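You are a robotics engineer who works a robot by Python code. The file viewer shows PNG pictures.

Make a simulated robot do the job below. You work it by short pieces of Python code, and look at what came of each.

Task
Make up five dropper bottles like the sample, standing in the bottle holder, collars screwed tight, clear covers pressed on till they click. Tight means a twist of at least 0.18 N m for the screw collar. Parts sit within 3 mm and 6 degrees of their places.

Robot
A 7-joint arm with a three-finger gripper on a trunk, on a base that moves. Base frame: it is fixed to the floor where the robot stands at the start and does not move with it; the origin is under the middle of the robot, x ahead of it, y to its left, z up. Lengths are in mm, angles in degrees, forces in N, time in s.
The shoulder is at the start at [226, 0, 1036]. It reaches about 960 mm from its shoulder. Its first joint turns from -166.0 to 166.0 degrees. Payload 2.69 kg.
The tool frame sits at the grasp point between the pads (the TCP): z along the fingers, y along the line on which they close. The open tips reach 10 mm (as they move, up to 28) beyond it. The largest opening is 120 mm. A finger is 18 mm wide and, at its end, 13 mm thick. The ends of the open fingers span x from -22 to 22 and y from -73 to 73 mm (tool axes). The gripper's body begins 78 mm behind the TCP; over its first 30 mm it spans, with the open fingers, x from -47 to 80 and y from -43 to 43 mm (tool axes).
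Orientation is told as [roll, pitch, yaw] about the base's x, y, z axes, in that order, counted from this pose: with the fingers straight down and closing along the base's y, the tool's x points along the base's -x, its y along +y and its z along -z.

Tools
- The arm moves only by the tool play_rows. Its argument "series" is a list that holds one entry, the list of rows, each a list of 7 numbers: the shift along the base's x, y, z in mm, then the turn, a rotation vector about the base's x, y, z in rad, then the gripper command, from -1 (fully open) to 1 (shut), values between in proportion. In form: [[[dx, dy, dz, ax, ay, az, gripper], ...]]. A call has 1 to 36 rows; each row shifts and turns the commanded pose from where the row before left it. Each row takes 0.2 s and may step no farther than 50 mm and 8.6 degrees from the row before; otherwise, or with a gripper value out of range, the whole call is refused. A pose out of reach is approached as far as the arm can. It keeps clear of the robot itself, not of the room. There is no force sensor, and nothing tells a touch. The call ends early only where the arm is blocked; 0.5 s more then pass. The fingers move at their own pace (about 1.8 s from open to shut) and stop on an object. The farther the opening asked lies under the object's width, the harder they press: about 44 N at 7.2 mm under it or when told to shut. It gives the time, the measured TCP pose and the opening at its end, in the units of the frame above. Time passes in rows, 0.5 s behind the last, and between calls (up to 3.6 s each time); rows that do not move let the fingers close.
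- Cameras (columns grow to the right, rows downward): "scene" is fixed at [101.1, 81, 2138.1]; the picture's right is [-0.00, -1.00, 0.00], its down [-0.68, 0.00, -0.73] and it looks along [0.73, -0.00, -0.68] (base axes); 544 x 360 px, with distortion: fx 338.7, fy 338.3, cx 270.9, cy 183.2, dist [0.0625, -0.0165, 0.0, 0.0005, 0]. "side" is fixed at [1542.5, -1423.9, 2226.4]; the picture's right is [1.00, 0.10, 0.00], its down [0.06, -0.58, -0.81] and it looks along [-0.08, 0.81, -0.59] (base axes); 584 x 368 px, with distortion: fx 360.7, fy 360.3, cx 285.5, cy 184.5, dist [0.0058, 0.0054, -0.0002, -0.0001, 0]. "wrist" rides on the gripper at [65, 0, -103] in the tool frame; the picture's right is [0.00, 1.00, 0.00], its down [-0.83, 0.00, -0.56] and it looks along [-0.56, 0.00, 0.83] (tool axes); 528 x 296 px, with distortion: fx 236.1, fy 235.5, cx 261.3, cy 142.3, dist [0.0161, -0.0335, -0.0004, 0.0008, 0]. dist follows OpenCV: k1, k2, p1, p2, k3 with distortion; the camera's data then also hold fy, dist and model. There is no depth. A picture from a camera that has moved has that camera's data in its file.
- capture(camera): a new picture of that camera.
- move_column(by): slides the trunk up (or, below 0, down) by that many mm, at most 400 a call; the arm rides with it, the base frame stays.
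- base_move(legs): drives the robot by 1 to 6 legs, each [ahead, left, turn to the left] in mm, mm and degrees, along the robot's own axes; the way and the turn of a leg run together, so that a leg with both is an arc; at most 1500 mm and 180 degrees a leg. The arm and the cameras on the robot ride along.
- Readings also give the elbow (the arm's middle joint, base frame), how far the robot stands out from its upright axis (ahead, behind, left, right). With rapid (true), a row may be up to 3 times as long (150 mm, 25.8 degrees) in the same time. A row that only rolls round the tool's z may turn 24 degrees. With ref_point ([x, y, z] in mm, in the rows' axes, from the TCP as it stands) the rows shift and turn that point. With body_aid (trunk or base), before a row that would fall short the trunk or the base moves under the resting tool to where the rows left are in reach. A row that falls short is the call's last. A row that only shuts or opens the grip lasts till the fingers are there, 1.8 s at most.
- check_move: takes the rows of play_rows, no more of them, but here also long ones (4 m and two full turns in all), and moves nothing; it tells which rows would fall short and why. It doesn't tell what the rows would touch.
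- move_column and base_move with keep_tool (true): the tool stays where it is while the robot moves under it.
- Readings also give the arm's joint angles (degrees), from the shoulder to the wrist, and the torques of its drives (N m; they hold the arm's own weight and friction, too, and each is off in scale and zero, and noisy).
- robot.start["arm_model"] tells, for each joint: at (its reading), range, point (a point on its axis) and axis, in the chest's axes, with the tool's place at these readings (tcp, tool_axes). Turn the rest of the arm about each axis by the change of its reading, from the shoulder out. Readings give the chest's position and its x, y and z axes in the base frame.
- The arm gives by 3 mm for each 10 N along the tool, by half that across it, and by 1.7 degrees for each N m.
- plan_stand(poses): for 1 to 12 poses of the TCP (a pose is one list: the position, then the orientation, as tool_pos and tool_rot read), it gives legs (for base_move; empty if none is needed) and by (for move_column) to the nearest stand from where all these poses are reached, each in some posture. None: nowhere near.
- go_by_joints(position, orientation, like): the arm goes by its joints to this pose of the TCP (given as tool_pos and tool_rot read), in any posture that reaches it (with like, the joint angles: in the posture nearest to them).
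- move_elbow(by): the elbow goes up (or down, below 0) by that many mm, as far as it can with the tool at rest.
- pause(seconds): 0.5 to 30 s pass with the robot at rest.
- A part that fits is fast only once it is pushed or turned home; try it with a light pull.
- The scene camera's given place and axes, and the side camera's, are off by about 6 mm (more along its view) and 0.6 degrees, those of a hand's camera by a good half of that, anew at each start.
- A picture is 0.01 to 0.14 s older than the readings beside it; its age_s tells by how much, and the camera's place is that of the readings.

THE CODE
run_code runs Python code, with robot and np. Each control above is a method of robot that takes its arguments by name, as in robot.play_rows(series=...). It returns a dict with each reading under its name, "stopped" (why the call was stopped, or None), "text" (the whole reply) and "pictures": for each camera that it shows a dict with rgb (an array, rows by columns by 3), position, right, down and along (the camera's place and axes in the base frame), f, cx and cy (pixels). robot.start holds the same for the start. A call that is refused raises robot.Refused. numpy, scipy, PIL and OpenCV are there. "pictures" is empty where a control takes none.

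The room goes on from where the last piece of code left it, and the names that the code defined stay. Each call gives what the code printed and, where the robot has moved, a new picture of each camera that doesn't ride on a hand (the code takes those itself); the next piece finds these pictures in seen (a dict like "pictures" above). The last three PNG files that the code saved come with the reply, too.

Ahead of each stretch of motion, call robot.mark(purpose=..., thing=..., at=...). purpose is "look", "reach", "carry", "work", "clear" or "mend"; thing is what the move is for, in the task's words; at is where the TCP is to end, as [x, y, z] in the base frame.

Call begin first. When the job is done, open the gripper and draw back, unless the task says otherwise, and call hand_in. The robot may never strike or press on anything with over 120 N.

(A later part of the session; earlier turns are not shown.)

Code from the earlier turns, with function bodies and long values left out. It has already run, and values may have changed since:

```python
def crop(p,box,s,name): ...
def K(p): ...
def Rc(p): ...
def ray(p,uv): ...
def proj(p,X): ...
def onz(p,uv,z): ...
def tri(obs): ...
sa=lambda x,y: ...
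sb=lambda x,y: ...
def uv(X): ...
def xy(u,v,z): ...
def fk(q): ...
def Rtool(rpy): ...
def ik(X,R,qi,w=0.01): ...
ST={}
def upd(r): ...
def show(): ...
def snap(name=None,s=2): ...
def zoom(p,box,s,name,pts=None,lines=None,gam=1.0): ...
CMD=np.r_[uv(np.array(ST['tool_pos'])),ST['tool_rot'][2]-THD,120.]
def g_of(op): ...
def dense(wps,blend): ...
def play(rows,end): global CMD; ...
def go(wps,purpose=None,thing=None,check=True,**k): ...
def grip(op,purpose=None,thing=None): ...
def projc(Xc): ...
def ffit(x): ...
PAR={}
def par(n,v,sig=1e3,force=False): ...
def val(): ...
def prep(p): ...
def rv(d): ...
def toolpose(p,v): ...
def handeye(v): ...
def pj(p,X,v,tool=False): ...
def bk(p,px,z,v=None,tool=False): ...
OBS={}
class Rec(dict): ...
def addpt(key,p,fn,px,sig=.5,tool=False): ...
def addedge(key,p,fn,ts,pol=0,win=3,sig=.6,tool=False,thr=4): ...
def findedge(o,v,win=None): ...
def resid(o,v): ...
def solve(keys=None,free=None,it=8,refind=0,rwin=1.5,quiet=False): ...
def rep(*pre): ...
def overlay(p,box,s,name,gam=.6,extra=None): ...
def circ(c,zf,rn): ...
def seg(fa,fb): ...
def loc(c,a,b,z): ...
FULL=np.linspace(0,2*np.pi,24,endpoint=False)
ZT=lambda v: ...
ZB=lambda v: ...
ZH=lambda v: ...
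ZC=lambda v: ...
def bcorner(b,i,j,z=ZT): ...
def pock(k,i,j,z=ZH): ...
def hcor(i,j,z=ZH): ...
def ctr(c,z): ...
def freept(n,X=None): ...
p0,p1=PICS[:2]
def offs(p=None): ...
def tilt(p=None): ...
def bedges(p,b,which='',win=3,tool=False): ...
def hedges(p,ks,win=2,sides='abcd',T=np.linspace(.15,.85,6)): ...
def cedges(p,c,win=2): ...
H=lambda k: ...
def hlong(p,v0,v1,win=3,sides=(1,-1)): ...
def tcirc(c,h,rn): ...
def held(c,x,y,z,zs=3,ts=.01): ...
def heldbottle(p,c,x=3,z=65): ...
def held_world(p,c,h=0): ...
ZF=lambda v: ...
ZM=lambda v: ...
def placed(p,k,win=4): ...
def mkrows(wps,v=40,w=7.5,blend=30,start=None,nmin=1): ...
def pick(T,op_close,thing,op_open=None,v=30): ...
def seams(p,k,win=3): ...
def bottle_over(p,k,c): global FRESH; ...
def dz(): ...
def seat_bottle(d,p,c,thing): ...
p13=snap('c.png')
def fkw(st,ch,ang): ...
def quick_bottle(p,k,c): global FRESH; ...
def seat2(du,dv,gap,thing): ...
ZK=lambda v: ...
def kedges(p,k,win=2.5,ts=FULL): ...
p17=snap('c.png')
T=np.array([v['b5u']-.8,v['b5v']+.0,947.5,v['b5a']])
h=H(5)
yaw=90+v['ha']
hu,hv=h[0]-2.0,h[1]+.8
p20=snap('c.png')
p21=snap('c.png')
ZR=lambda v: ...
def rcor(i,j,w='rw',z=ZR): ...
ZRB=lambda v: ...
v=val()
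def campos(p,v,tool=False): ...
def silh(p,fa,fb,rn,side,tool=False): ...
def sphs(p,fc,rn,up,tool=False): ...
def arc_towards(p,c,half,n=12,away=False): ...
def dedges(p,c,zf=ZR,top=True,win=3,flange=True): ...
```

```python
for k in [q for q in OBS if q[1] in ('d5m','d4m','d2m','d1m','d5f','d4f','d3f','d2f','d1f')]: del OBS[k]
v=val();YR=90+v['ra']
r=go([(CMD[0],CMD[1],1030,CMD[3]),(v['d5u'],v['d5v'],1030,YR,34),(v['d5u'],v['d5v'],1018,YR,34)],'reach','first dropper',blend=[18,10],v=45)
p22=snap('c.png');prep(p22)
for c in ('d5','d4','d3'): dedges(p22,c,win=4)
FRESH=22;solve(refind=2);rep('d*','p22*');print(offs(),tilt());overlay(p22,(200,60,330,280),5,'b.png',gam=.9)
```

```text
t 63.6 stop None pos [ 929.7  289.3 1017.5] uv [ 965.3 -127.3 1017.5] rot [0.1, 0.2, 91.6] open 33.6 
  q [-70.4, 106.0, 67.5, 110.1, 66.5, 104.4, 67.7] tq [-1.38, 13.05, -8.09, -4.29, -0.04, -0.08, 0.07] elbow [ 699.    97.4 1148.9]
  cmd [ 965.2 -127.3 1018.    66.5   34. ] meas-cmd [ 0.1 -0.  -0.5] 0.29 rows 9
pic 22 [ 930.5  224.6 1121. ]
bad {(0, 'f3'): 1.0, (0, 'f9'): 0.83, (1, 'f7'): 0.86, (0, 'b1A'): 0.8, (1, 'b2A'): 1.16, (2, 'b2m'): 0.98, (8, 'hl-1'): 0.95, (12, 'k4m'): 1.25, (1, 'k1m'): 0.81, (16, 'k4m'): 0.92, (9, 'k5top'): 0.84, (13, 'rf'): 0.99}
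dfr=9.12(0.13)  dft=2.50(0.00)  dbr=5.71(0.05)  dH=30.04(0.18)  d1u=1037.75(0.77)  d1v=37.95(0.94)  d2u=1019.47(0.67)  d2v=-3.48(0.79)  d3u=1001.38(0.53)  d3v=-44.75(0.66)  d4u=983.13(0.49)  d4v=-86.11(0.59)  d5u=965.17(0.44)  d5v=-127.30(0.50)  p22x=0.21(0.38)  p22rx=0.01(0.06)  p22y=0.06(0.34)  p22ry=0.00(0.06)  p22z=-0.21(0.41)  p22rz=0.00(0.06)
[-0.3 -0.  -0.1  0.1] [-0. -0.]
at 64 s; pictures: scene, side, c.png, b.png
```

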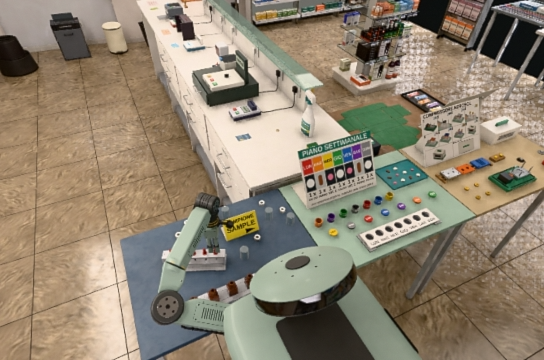

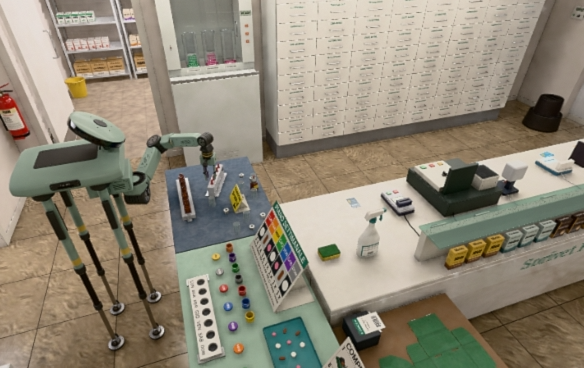

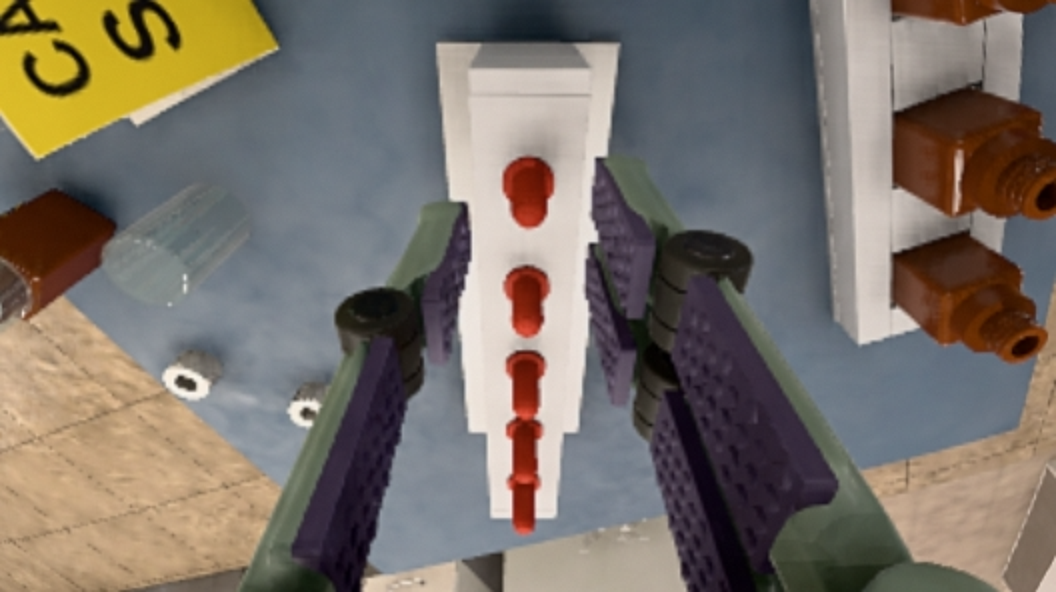

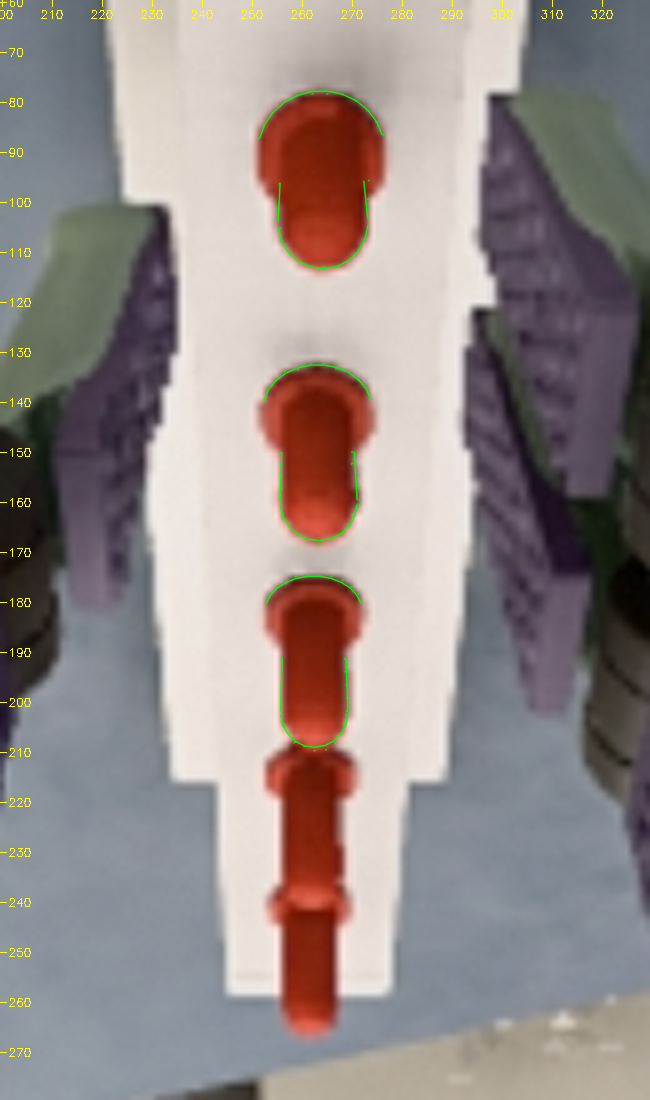

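```python
cedges(p22,'c2',4);kedges(p22,'k2');placed(p22,1);solve(refind=1,quiet=True);rep('c2*','k2*')
v=val();T=np.array([v['d5u']-.5,v['d5v'],984.5,YR])
pick(T,5,'first dropper',24,v=20)
p23=snap('c.png');zoom(p23,(200,60,330,220),6,'b.png',gam=.9)
```

```text
c2u=1226.30(0.79)  c2v=-69.43(0.59)  k2u=1138.31(0.46)  k2v=-151.15(0.50)
t 66.2 stop None pos [929.1 288.4 985.3] uv [ 964.4 -127.9  985.3] rot [0.0, 0.1, 91.5] open 10.9 
  q [-72.2, 107.3, 72.4, 112.8, 67.0, 98.6, 68.6] tq [-1.13, 12.76, -8.01, -4.32, -0.07, 0.06, 0.03] elbow [ 690.2   98.  1151. ]
  cmd [ 964.4 -127.6  984.5   66.5    5. ] meas-cmd [ 0.  -0.4  0.8] 0.19 rows 6
pic 23 [ 931.7  225.  1085.9]
at 66 s; pictures: scene, side, c.png, b.png
```

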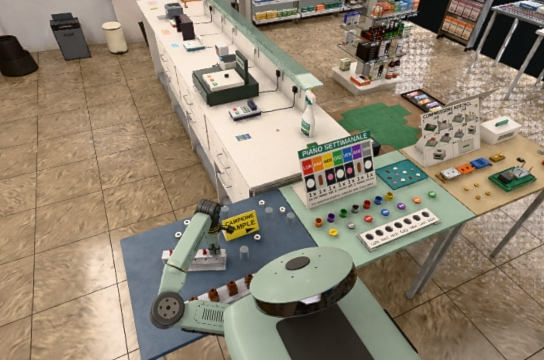

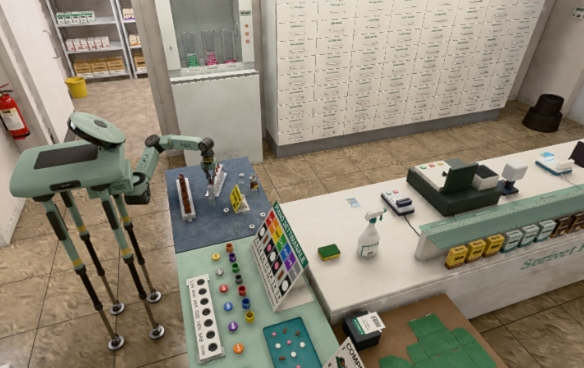

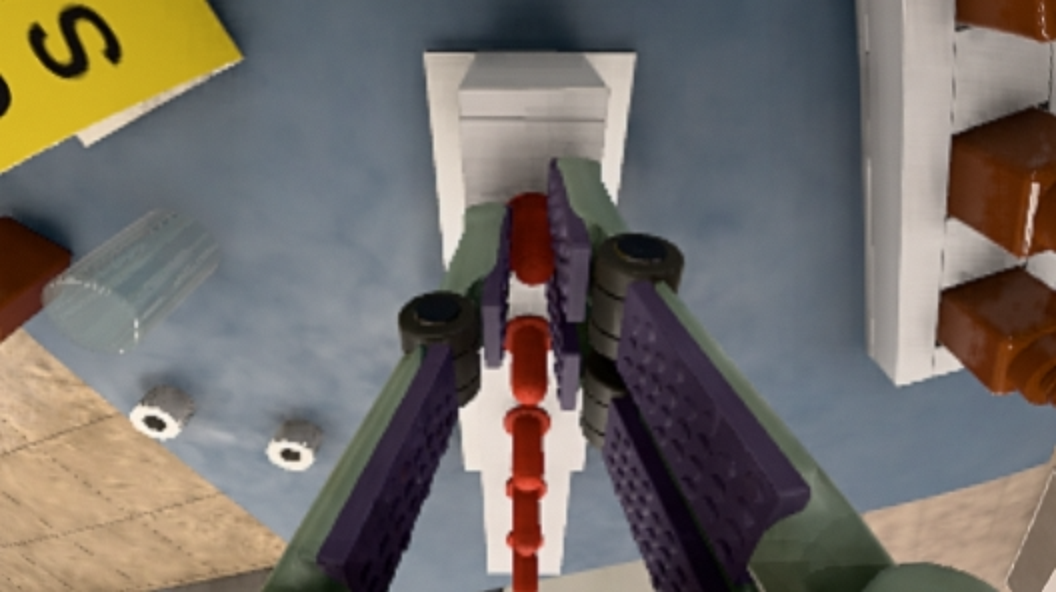

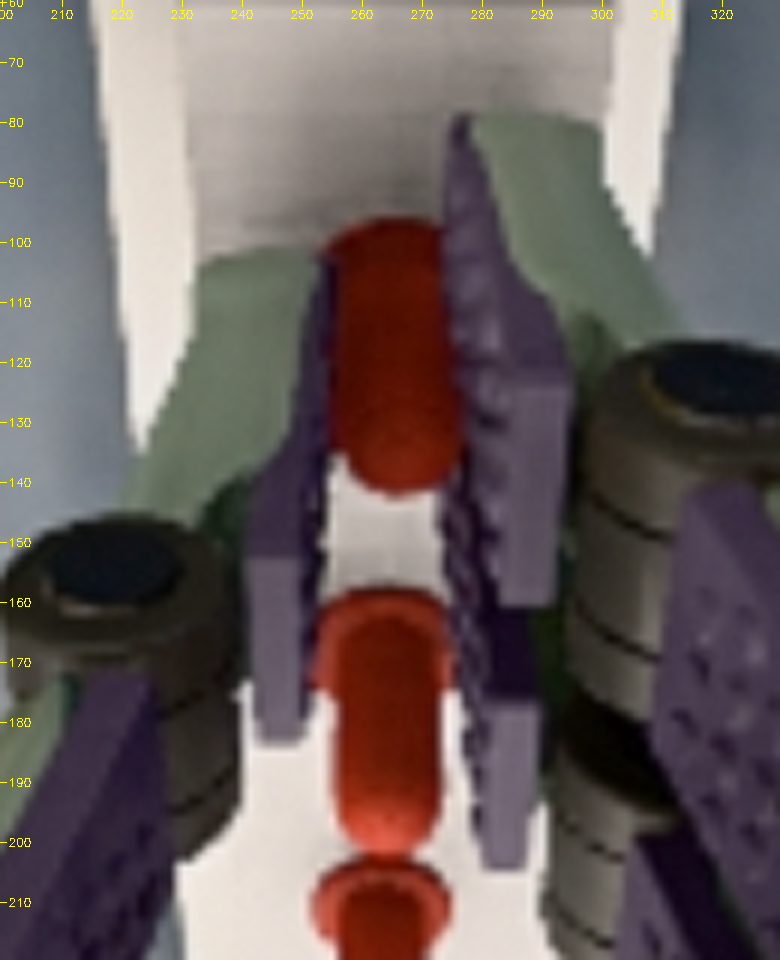

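```python
M=lambda k:np.array([PAR[f'm{k}u'][0],PAR[f'm{k}v'][0],ZM(val())])
m=M(5);print(m)
r=go([(CMD[0],CMD[1],1084),(m[0]-1,m[1],1084),(m[0]-1,m[1],1077)],'carry','first dropper',blend=[18,5],v=36)
p24=snap('c.png');zoom(p24,(215,20,315,160),7,'b.png',gam=.7)
```

```text
[ 796.5 -286.3  967.6]
t 68.9 stop None pos [ 843.6   71.9 1079.7] uv [ 796.  -288.6 1079.7] rot [-0.1, -0.1, 91.6] open 10.9 
  q [-63.6, 116.8, 46.7, 128.9, 41.7, 101.2, 32.6] tq [-0.84, 7.57, -5.06, -7.48, -0.22, 0.11, 0.02] elbow [ 713.9   52.7 1220.5]
  cmd [ 795.5 -286.3 1077.    66.5    5. ] meas-cmd [ 0.5 -2.2  2.7] 0.29 rows 11
pic 24 [ 845.4    6.8 1180.8]
at 69 s; pictures: scene, side, c.png, b.png
```

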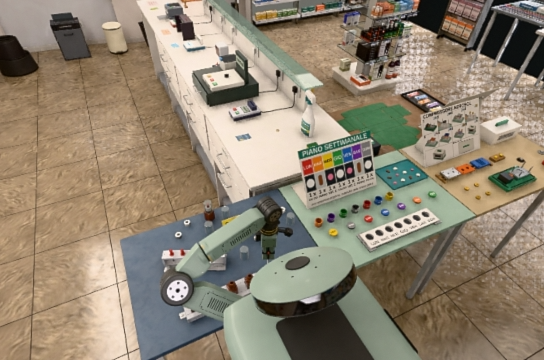

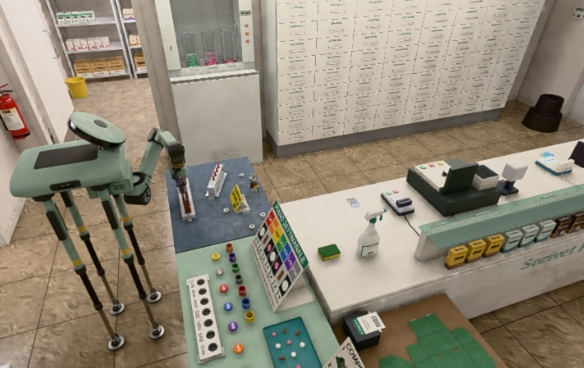

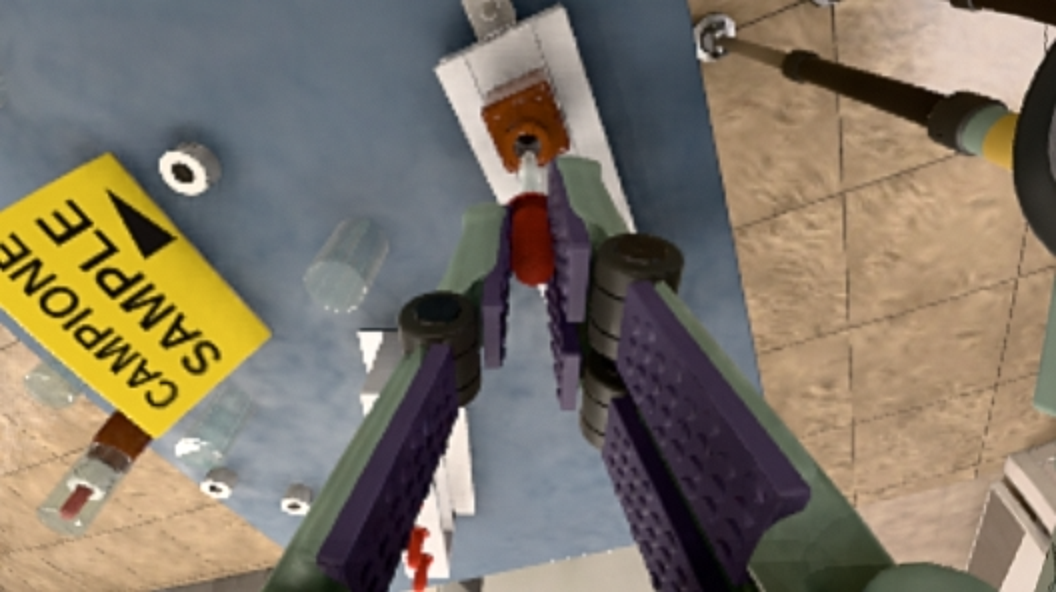

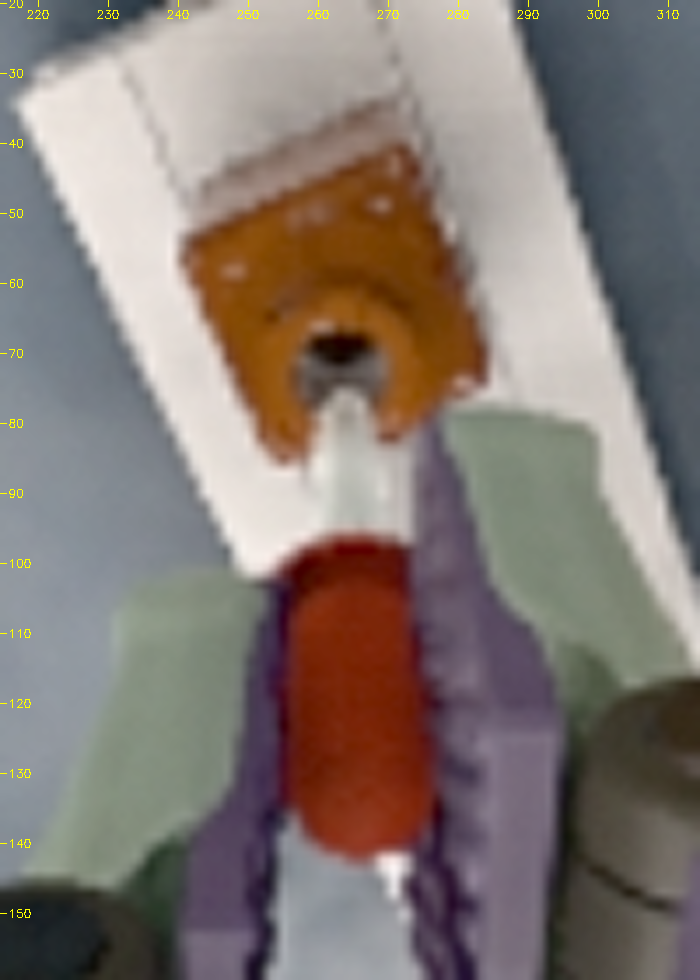

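```python
par('dtr',3.5,1);par('dL',60,4)
def tctr(c,h): return lambda v:[v[c+'x']+h(v)*v[c+'sx'],v[c+'y']+h(v)*v[c+'sy'],v[c+'z']-h(v)]
def helddrop(p,c):
    held(c,0,.5,34,3,.02)
    addedge(c+'fl',p,tcirc(c,lambda v:0,'dfr'),np.linspace(-.4,.7,8),win=3,tool=True)
    addedge(c+'tp',p,sphs(p,tctr(c,lambda v:v['dH']-v['dbr']),'dbr',(0,0,-1),True),np.linspace(-1.0,1.0,9),win=3,tool=True)
def mouth(p,k,win=3,ts=FULL): addedge(f'm{k}ro',p,circ(f'm{k}',ZM,'bro'),ts,pol=0,win=win)
def hend(p,j,win=3): addedge('hend',p,seg(hcor(1,j),hcor(-1,j)),np.linspace(.1,.9,8),win=win)
prep(p24);FRESH=24
helddrop(p24,'e5');hlong(p24,-185,-145);cedges(p24,'c3',3);cedges(p24,'c1');cedges(p24,'c2');kedges(p24,'k1')
cedges(p23,'c1',3);cedges(p23,'c2',3);dedges(p23,'d4')
solve(refind=2,quiet=True);rep('e5*','p24*')
v=val()
print('tip',held_world(p24,'e5',-60),'flange',held_world(p24,'e5'),M(5),offs(),tilt())
ex=[pj(p24,circ('m5',ZM,r_)(v,np.linspace(0,6.3,30)),v) for r_ in ('bri','bro')]+[pj(p24,tcirc('e5',lambda v:-60,'dtr')(v,np.linspace(0,6.3,30)),v,True)]
overlay(p24,(235,50,295,150),10,'a.png',gam=.8,extra=ex);zoom(p24,(245,58,285,100),20,'b.png')
```

```text
p24x=-0.46(0.24)  p24rx=0.02(0.05)  p24y=0.35(0.32)  p24ry=0.00(0.05)  p24z=0.10(0.33)  p24rz=0.05(0.04)  e5x=0.76(0.78)  e5y=0.53(0.32)  e5z=32.83(1.71)  e5sx=-0.00(0.02)  e5sy=0.01(0.01)  e5a=0.00(0.00)
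tip [ 795.  -289.2  986.5] flange [ 794.6 -289.  1046.5] [ 796.5 -286.4  967.5] [-0.1 -2.2  2.3  0.2] [0.1 0.1]
at 69 s; pictures: a.png, b.png
```

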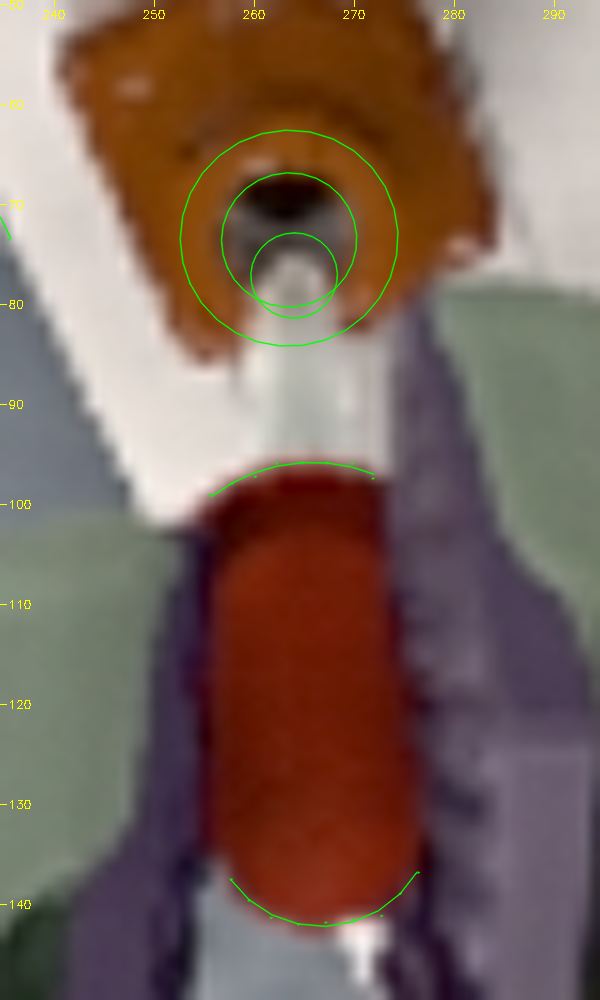

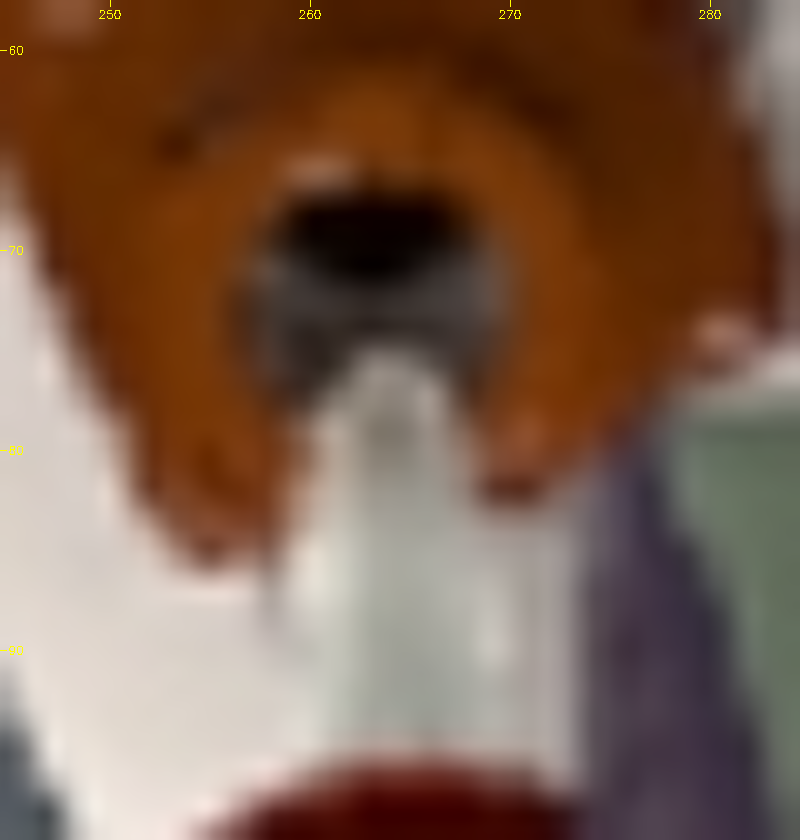

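```python
d=M(5)-held_world(p24,'e5',-60);print(d)
r=go([(CMD[0]+d[0]-.4,CMD[1]+d[1]-.6,CMD[2]-8),(CMD[0]+d[0]-.4,CMD[1]+d[1]-.6,CMD[2]-40)],'carry','first dropper',blend=3,v=11)
p25=snap('c.png');prep(p25);FRESH=25
hlong(p25,-185,-150);cedges(p25,'c3',3);cedges(p25,'c1');cedges(p25,'c2');kedges(p25,'k1');mouth(p25,5,ts=arc_towards(p25,'m5',1.6))
solve([q for q in OBS if q[0]==25],free=lambda n:n.startswith('p25'),refind=2)
print('flange',held_world(p25,'e5'),M(5),offs(),tilt());overlay(p25,(215,20,315,160),7,'b.png',gam=.8)
```

```text
[  1.5   2.8 -19. ]
t 70.6 stop None pos [ 842.6   75.8 1036.8] uv [ 796.7 -284.6 1036.8] rot [-0.1, 0.0, 91.5] open 10.9 
  q [-64.2, 113.7, 50.8, 134.4, 45.8, 97.5, 31.8] tq [-1.1, 8.75, -4.8, -6.84, -0.04, -0.04, -0.02] elbow [ 716.3   63.  1200.9]
  cmd [ 796.6 -284.1 1037.    66.5    5. ] meas-cmd [ 0.1 -0.5 -0.2] 0.19 rows 6
pic 25 [ 844.4   11.2 1139.1]
bad {}
flange [ 795.9 -285.3 1004.4] [ 796.5 -286.4  967.5] [ 0.1 -0.7  0.2  0.1] [ 0. -0.]
at 71 s; pictures: scene, side, c.png, b.png
```

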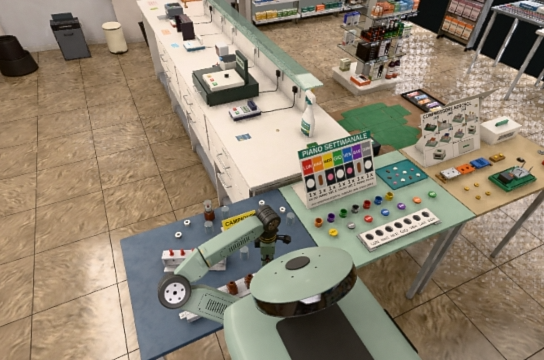

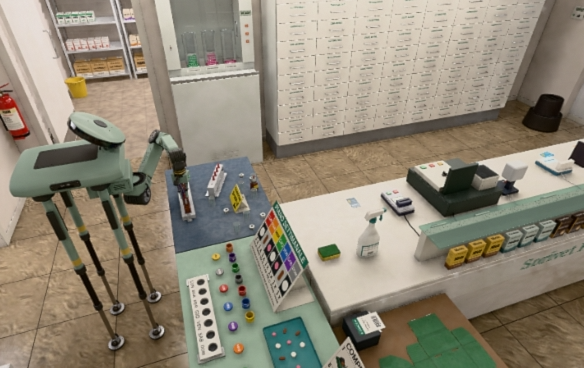

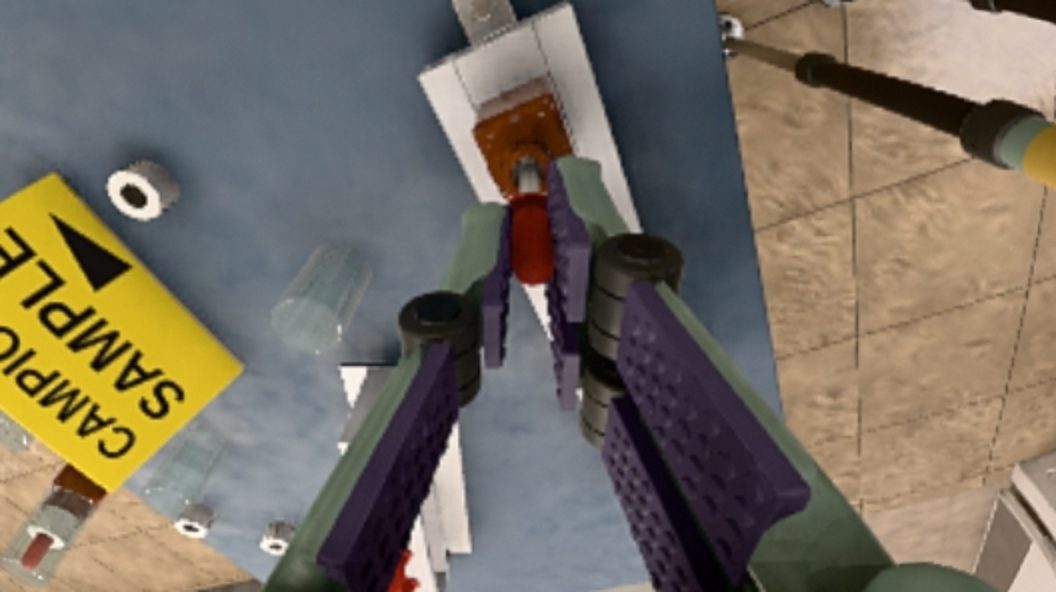

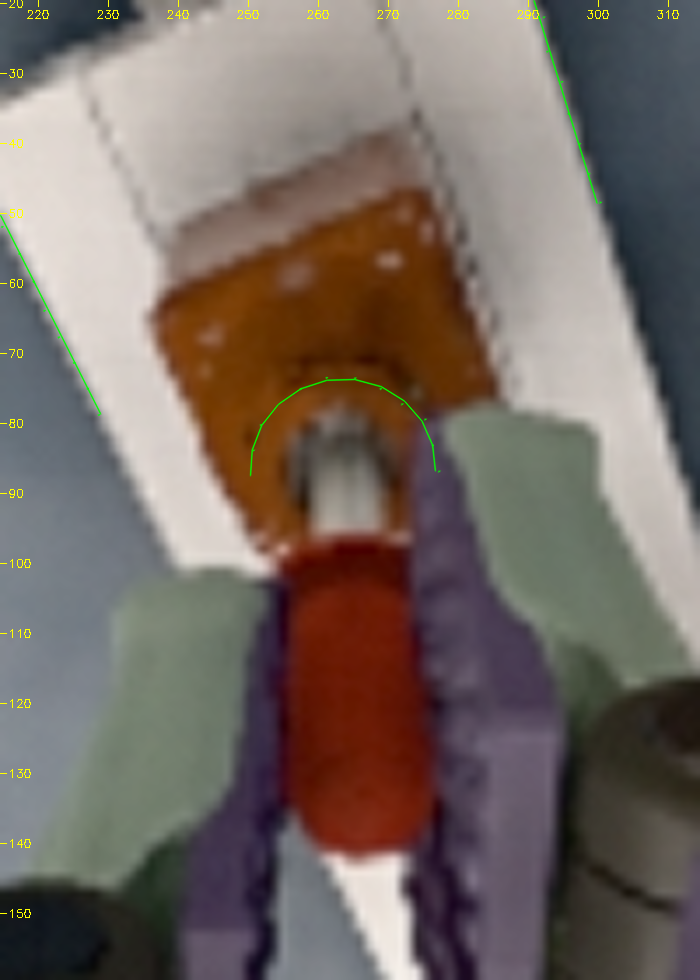

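```python
r=go([(CMD[0]+.4,CMD[1]-.9,CMD[2]-10),(CMD[0]+.4,CMD[1]-.9,CMD[2]-36.5)],'carry','first dropper',blend=3,v=14)
p26=snap('a.png')
grip(26,'clear','first dropper')
p27=snap('c.png');prep(p27);FRESH=27
hlong(p27,-185,-155);cedges(p27,'c3',3);cedges(p27,'c1');cedges(p27,'c2');kedges(p27,'k1')
def seated_drop(p,k,win=3):
    n=f'n{k}';m=M(k);par(n+'u',m[0],3);par(n+'v',m[1],3);par(n+'dz',0,2)
    dedges(p,n,lambda v:ZM(v)+v[n+'dz'],win=win)
solve([q for q in OBS if q[0]==27],free=lambda n:n.startswith('p27'),refind=1)
seated_drop(p27,5);solve(refind=2,quiet=True);rep('n5*','m5*');overlay(p27,(215,20,315,160),7,'b.png',gam=.7)
```

```text
t 71.9 stop None pos [ 843.2   77.1 1001.1] uv [ 797.8 -283.7 1001.1] rot [-0.1, 0.0, 91.5] open 10.9 
  q [-64.1, 111.8, 55.3, 138.4, 50.0, 94.2, 31.0] tq [-0.62, 8.92, -4.82, -6.44, -0.19, 0.01, 0.12] elbow [ 722.6   66.3 1188.8]
  cmd [ 797.  -285.  1000.5   66.5    5. ] meas-cmd [0.8 1.3 0.6] 0.19 rows 5
pic 26 [ 845.    11.5 1103.8]
t 72.6 stop None pos [ 843.1   77.1 1001.1] uv [ 797.7 -283.7 1001.1] rot [0.0, 0.0, 91.5] open 25.9 
  q [-64.1, 111.8, 55.2, 138.4, 49.9, 94.2, 31.0] tq [-1.49, 8.06, -5.42, -6.56, -0.09, 0.03, 0.05] elbow [ 722.6   66.3 1188.8]
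  cmd [ 797.  -285.  1000.5   66.5   26. ] meas-cmd [0.7 1.3 0.6] 0.19 rows 1
pic 27 [ 845.    11.5 1103.8]
bad {(27, 'c1ri'): 1.14}
m5u=796.41(0.20)  m5v=-286.32(0.35)  n5u=796.70(0.27)  n5v=-285.92(0.53)  n5dz=2.05(0.79)
at 73 s; pictures: scene, side, a.png, c.png, b.png
```

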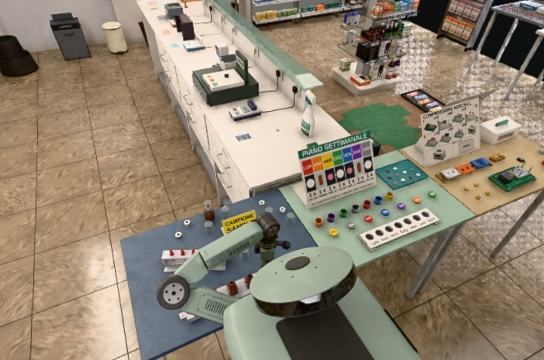

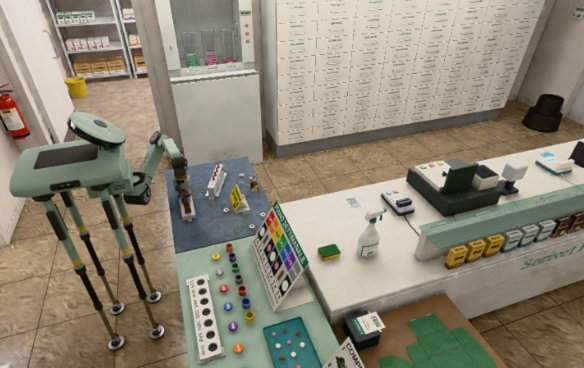

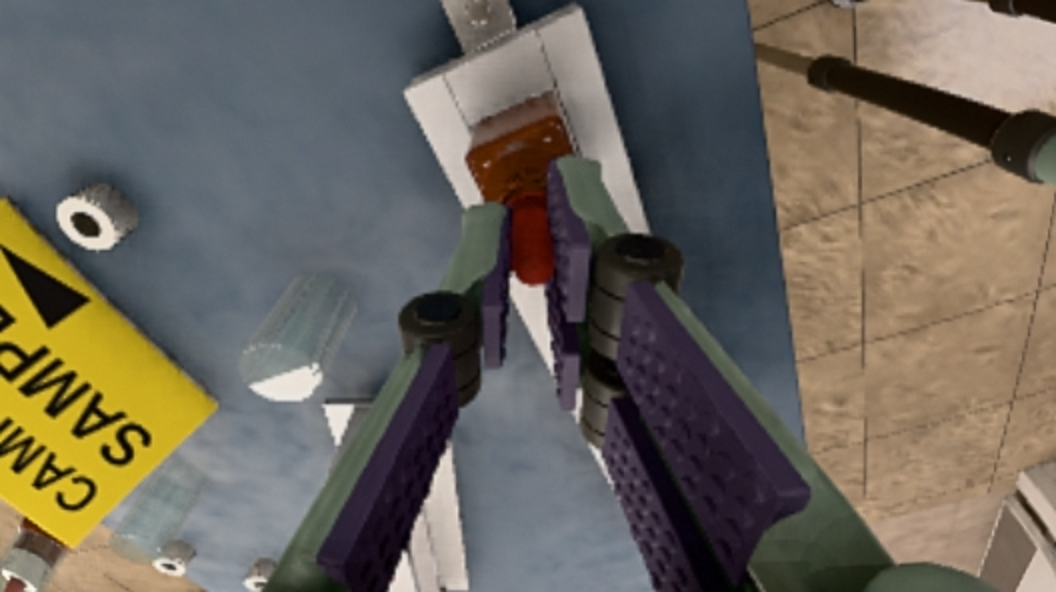

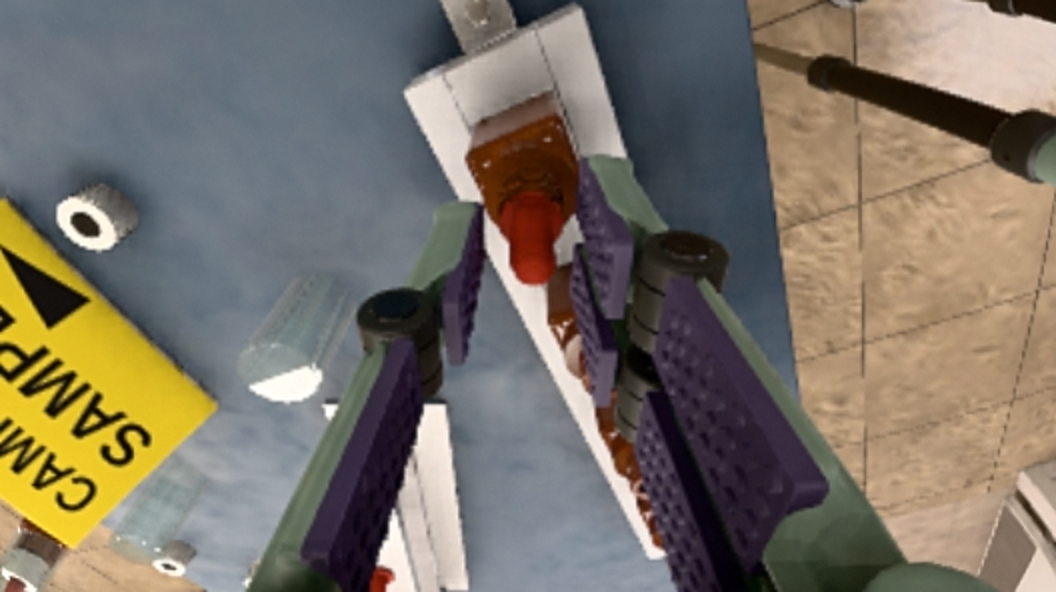

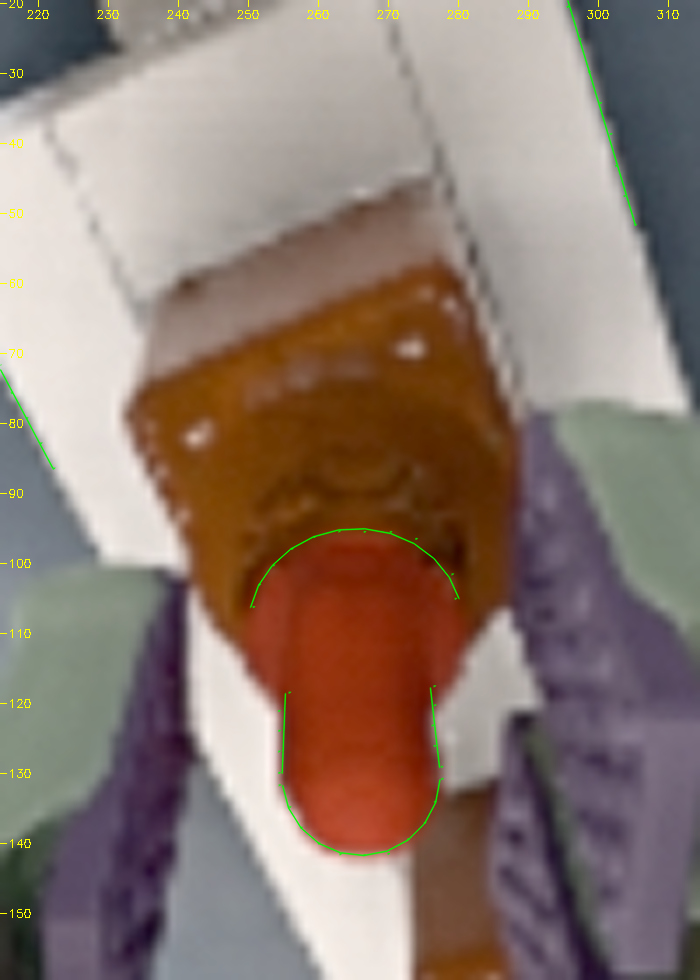

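```python
def pose_only(p,refind=1):
    solve([q for q in OBS if q[0]==p['id']],free=lambda n:n.startswith(f"p{p['id']}") and not n[len(str(p['id']))+1].isdigit(),refind=refind,quiet=True)
def redges(p):
    for i in (1,-1): addedge(f'rb{i}',p,seg(rcor(i,-1,'rw2',ZRB),rcor(i,1,'rw2',ZRB)),np.linspace(.02,.3,6),win=3)
NTH={5:'first',4:'second',3:'third',2:'fourth',1:'fifth'}
def fetch_drop(k):
    global FRESH
    v=val();c=f'd{k}';th=NTH[k]+' dropper'
    go([(CMD[0],CMD[1],1046,CMD[3]),(v[c+'u'],v[c+'v'],1040,YR),(v[c+'u'],v[c+'v'],1014,YR)],'reach',th,blend=[12,14],v=42)
    p=snap();prep(p);FRESH=p['id']
    for j in range(k,max(k-3,0),-1): dedges(p,f'd{j}',win=4)
    pose_only(p);solve([q for q in OBS if q[1].startswith('d')],free=lambda n:n[0]=='d' and n[1].isdigit(),refind=0,quiet=True)
    v=val();o=offs(p);print('offs',o,c,v[c+'u'],v[c+'v'])
    pick(np.array([v[c+'u']-.6*o[0]-.2,v[c+'v']-.6*o[1],984.5,YR]),5,th,v=20)
    assert 9<ST['opening']<13
    m=M(k)
    go([(CMD[0],CMD[1],1078),(m[0]-.5,m[1]+.3,1080),(m[0]-.5,m[1]+.3,1069)],'carry',th,blend=[14,8],v=36)
    p=snap('c.png');prep(p);FRESH=p['id'];a=(3-k)*75
    helddrop(p,f'e{k}');hlong(p,a-35,a+5);mouth(p,k,ts=arc_towards(p,f'm{k}',1.8))
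    if k>1: mouth(p,k-1)  if False else None
    pose_only(p);solve([q for q in OBS if q[0]==p['id']],free=lambda n:n.startswith(f'e{k}'),refind=1,quiet=True);rep(f'e{k}*')
    v=val();d=M(k)-held_world(p,f'e{k}',-60);print('need',d,'offs',offs(p))
    ex=[pj(p,circ(f'm{k}',ZM,r_)(v,np.linspace(0,6.3,30)),v) for r_ in ('bri',)]+[pj(p,tcirc(f'e{k}',lambda v:-60,'dtr')(v,np.linspace(0,6.3,30)),v,True)]
    overlay(p,(235,50,295,150),8,'a.png',gam=.8,extra=ex);zoom(p,(245,58,285,100),16,'b.png')
    return p,d
p,d=fetch_drop(4)
```

```text
t 75.0 stop None pos [ 927.8  333.6 1014.3] uv [ 982.2  -86.3 1014.3] rot [-0.1, 0.0, 91.5] open 25.9 
  q [-72.4, 106.4, 70.2, 105.2, 68.3, 103.9, 75.3] tq [-1.65, 14.17, -8.39, -3.85, -0.02, -0.05, -0.03] elbow [ 687.7  101.7 1150.7]
  cmd [ 982.8  -86.7 1014.    66.5   26. ] meas-cmd [-0.6  0.3  0.3] 0.19 rows 10
pic 28 [ 930.1  269.2 1114. ]
offs [-0.6 -0.1 -1.5  0.1] d4 982.7810592752722 -86.65555280069088
t 77.4 stop None pos [928.6 335.4 983.4] uv [983.6 -85.  983.4] rot [0.0, 0.0, 91.5] open 10.7 
  q [-72.9, 104.2, 72.5, 107.6, 70.8, 101.7, 74.8] tq [-1.3, 13.31, -8.81, -3.45, -0.13, -0.01, 0.03] elbow [ 689.3  106.6 1132.7]
  cmd [982.9 -86.6 984.5  66.5   5. ] meas-cmd [ 0.7  1.5 -1.1] 0.19 rows 5
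t 80.0 stop None pos [ 808.1  145.1 1067.3] uv [ 794.4 -207.2 1067.3] rot [-0.1, -0.1, 91.6] open 10.7 
  q [-79.4, 112.0, 45.3, 131.7, 42.9, 103.8, 46.2] tq [-0.92, 8.03, -4.74, -7.14, -0.23, 0.04, 0.07] elbow [ 640.5   97.  1193.5]
  cmd [ 795.7 -209.9 1069.    66.5    5. ] meas-cmd [-1.3  2.7 -1.7] 0.29 rows 11
pic 29 [ 811.1   79.  1169.6]
e4x=0.18(0.72)  e4y=0.39(0.31)  e4z=32.42(1.61)  e4sx=-0.00(0.02)  e4sy=0.01(0.01)  e4a=0.00(0.00)
need [ 1.1 -2.1 -7.6] offs [-0.6  1.8 -1.4  0.1]
at 80 s; pictures: scene, side, c.png, a.png, b.png
```

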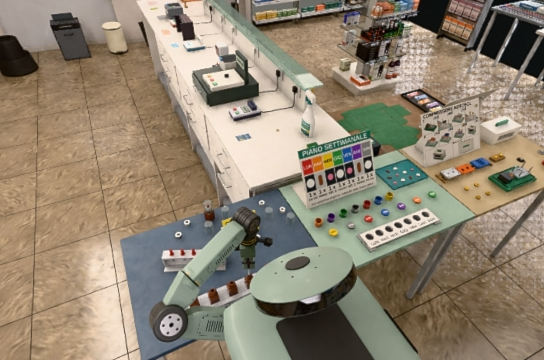

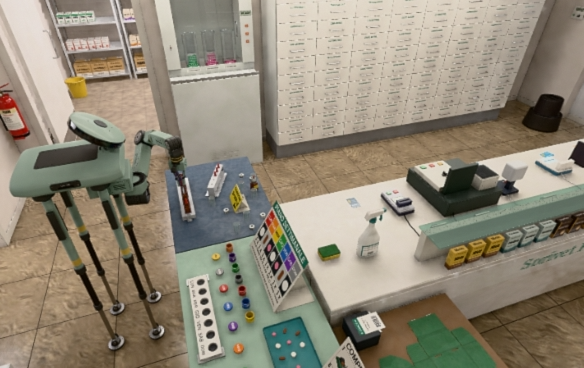

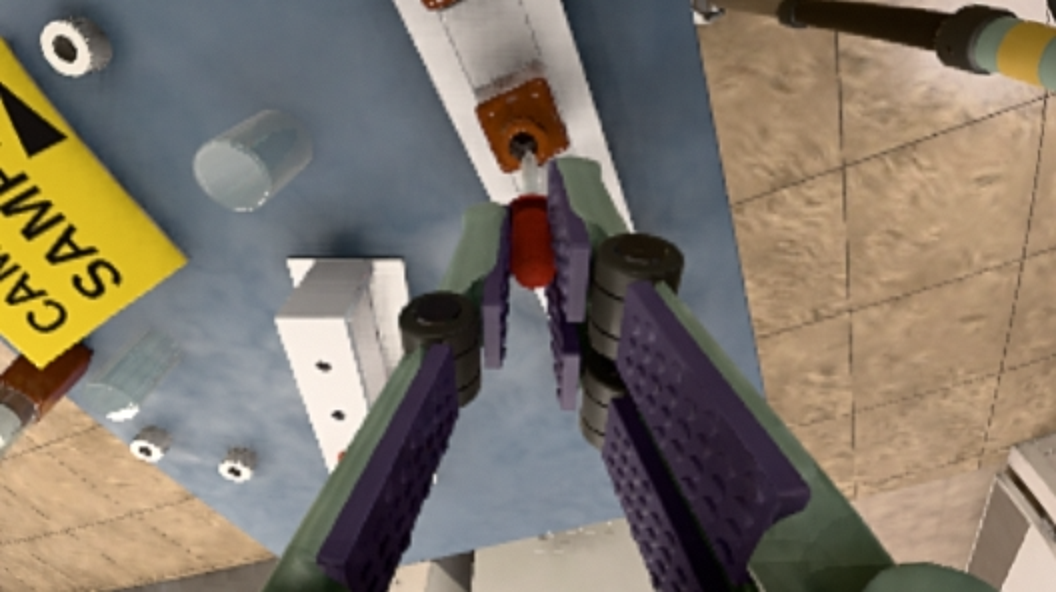

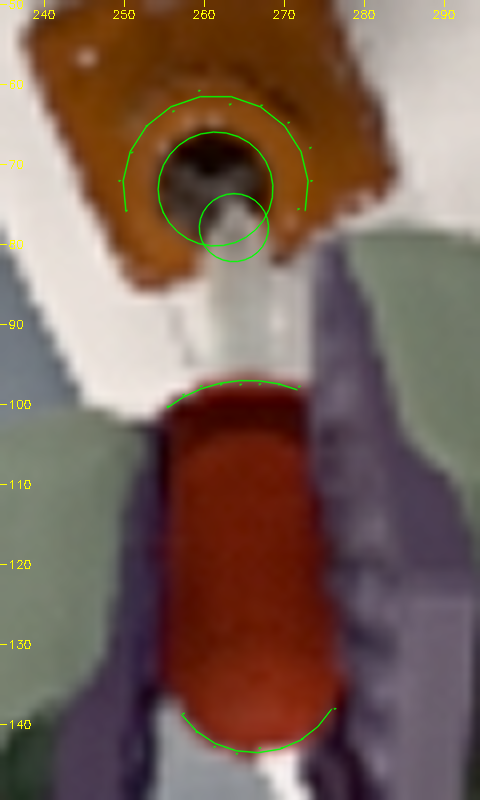

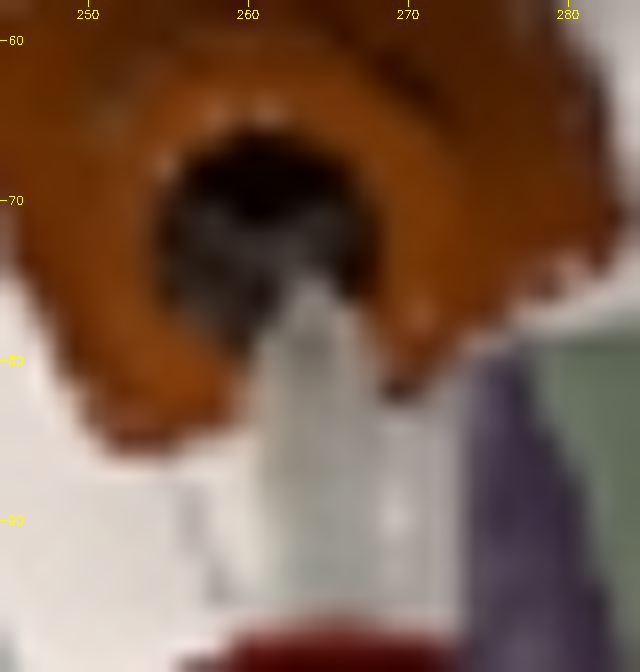

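```python
def seat_drop(k,p,d):
    global FRESH
    th=NTH[k]+' dropper';o=offs(p);du,dv=d[:2]+.5*(o[:2]-[.3,0]);a=(3-k)*75
    zf=CMD[2]+o[2]+(M(k)[2]-held_world(p,f'e{k}')[2])+.6   # command height with the flange on the mouth
    go([(CMD[0]+du,CMD[1]+dv,CMD[2]-4),(CMD[0]+du,CMD[1]+dv,zf+30)],'carry',th,blend=2,v=12)
    if dz()>4: print('caught?');return False
    q=snap();prep(q);FRESH=q['id'];hlong(q,a-35,a+0);mouth(q,k,ts=arc_towards(q,f'm{k}',1.6));pose_only(q,2)
    e=M(k)-held_world(q,f'e{k}');o=offs(q);print('flange need',e,o)
    du,dv=e[:2]+.4*(o[:2]-[.5,0])
    go([(CMD[0]+du,CMD[1]+dv,CMD[2]-10),(CMD[0]+du,CMD[1]+dv,zf-1)],blend=3,v=14)
    if dz()>4: print('caught?');return False
    grip(26,'clear',th)
    q=snap();prep(q);FRESH=q['id'];hlong(q,a-35,a-5);pose_only(q);seated_drop(q,k)
    solve([x for x in OBS if x[0]==q['id']],free=lambda n:n.startswith(f'n{k}'),refind=2,quiet=True);rep(f'n{k}*',f'm{k}*')
    overlay(q,(215,20,315,160),5,'d.png',gam=.7);return True
ok=seat_drop(4,p,d)
```

```text
t 81.3 stop None pos [ 810.1  142.9 1030.5] uv [ 795.3 -210.1 1030.5] rot [0.0, 0.1, 91.5] open 10.7 
  q [-79.2, 109.5, 49.6, 136.4, 46.8, 100.3, 45.1] tq [-1.44, 8.28, -5.29, -6.76, -0.07, 0.03, 0.0] elbow [ 642.9  104.8 1177.3]
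  cmd [ 796.4 -211.1 1030.6   66.5    5. ] meas-cmd [-1.1  1.  -0.1] 0.19 rows 5
pic 30 [ 812.9   78.6 1132.7]
flange need [  0.2  -0.2 -30.3] [ 0.   0.9 -0.3  0.3]
t 82.4 stop None pos [ 811.3  142.2 1000.2] uv [ 796.1 -211.2 1000.2] rot [0.0, 0.0, 91.6] open 10.7 
  q [-79.2, 107.6, 53.2, 140.0, 50.4, 97.8, 44.2] tq [-0.48, 9.26, -4.95, -6.06, -0.25, 0.04, 0.07] elbow [ 643.3  109.8 1160.3]
  cmd [ 796.4 -210.9  999.6   66.5    5. ] meas-cmd [-0.3 -0.3  0.6] 0.29 rows 4
t 83.1 stop None pos [810.6 142.1 997.7] uv [ 795.4 -211.   997.7] rot [0.1, 0.0, 91.5] open 25.6 
  q [-79.3, 107.6, 53.3, 140.2, 50.5, 97.8, 44.1] tq [-1.3, 8.27, -5.45, -6.53, -0.13, 0.0, 0.07] elbow [ 643.3  109.8 1160.3]
  cmd [ 796.4 -210.9  999.6   66.5   26. ] meas-cmd [-1.  -0.1 -1.9] 0.19 rows 1
pic 31 [ 812.8   77.1 1101.9]
m4u=796.20(0.18)  m4v=-210.22(0.35)  n4u=795.08(0.14)  n4v=-212.70(0.33)  n4dz=2.51(0.63)
at 83 s; pictures: scene, side, d.png
```

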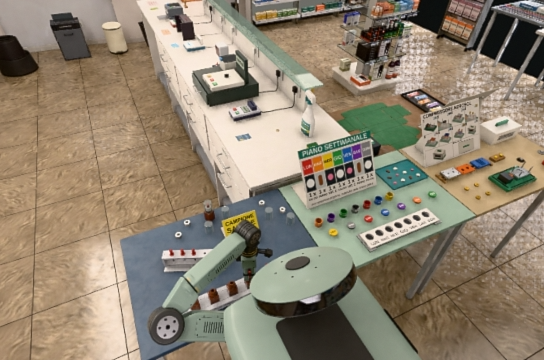

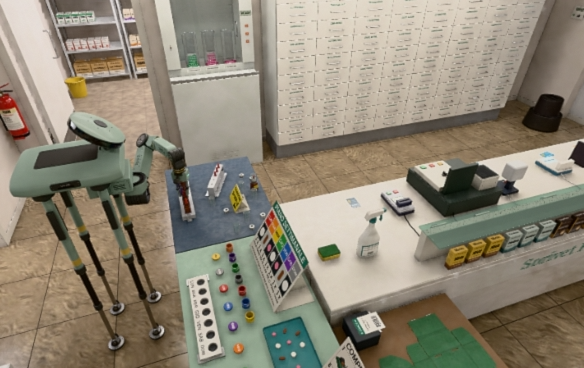

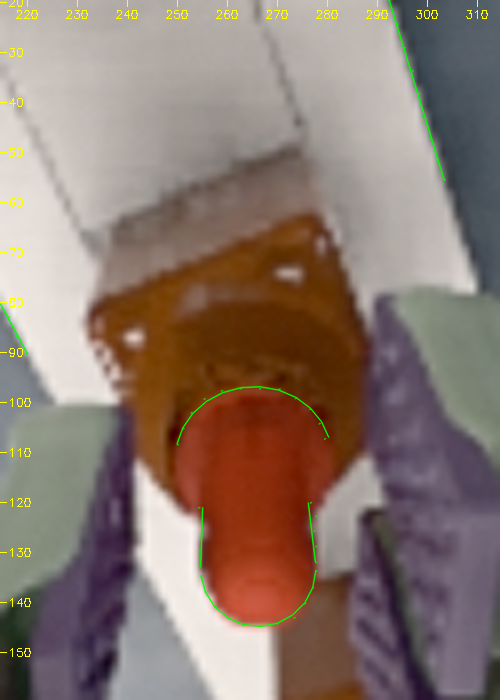

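```python
p,d=fetch_drop(3)
```

```text
t 85.5 stop None pos [ 927.5  377.4 1013.7] uv [1000.3  -46.4 1013.7] rot [0.1, 0.1, 91.6] open 25.6 
  q [-72.5, 105.6, 71.3, 98.8, 71.1, 105.4, 82.3] tq [-1.64, 15.21, -8.68, -3.13, -0.03, -0.05, 0.01] elbow [ 686.6  104.3 1142.1]
  cmd [1001.   -45.4 1014.    66.5   26. ] meas-cmd [-0.8 -1.1 -0.3] 0.29 rows 10
pic 32 [ 929.7  313.2 1117.2]
offs [ 0.2 -0.5  0.1  0.2] d3 1001.0057654757298 -45.38445450466907
t 87.9 stop None pos [928.1 379.6 985.2] uv [1001.7  -44.7  985.2] rot [0.1, 0.0, 91.6] open 11.3 
  q [-74.3, 106.8, 76.1, 101.3, 70.6, 99.8, 83.0] tq [-1.15, 14.66, -8.74, -3.6, -0.11, 0.0, 0.02] elbow [ 680.1  104.4 1149.4]
  cmd [1000.7  -45.1  984.5   66.5    5. ] meas-cmd [1.1 0.4 0.7] 0.29 rows 5
t 90.6 stop None pos [ 779.5  210.4 1070. ] uv [ 795.9 -136.  1070. ] rot [-0.3, -0.1, 91.6] open 11.3 
  q [-93.0, 110.4, 46.9, 130.2, 45.5, 105.2, 62.0] tq [-0.74, 8.86, -4.96, -7.0, -0.23, 0.12, 0.09] elbow [ 563.3  110.4 1184.6]
  cmd [ 797.7 -135.6 1069.    66.5    5. ] meas-cmd [-1.8 -0.3  1. ] 0.29 rows 11
pic 33 [ 781.7  144.9 1169.9]
e3x=1.45(0.71)  e3y=0.62(0.30)  e3z=33.55(1.64)  e3sx=-0.00(0.02)  e3sy=-0.00(0.01)  e3a=0.00(0.00)
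need [ 2.6  1.1 -7.8] offs [-1.3 -0.5 -0.1  0.2]
at 91 s; pictures: scene, side, c.png, a.png, b.png
```

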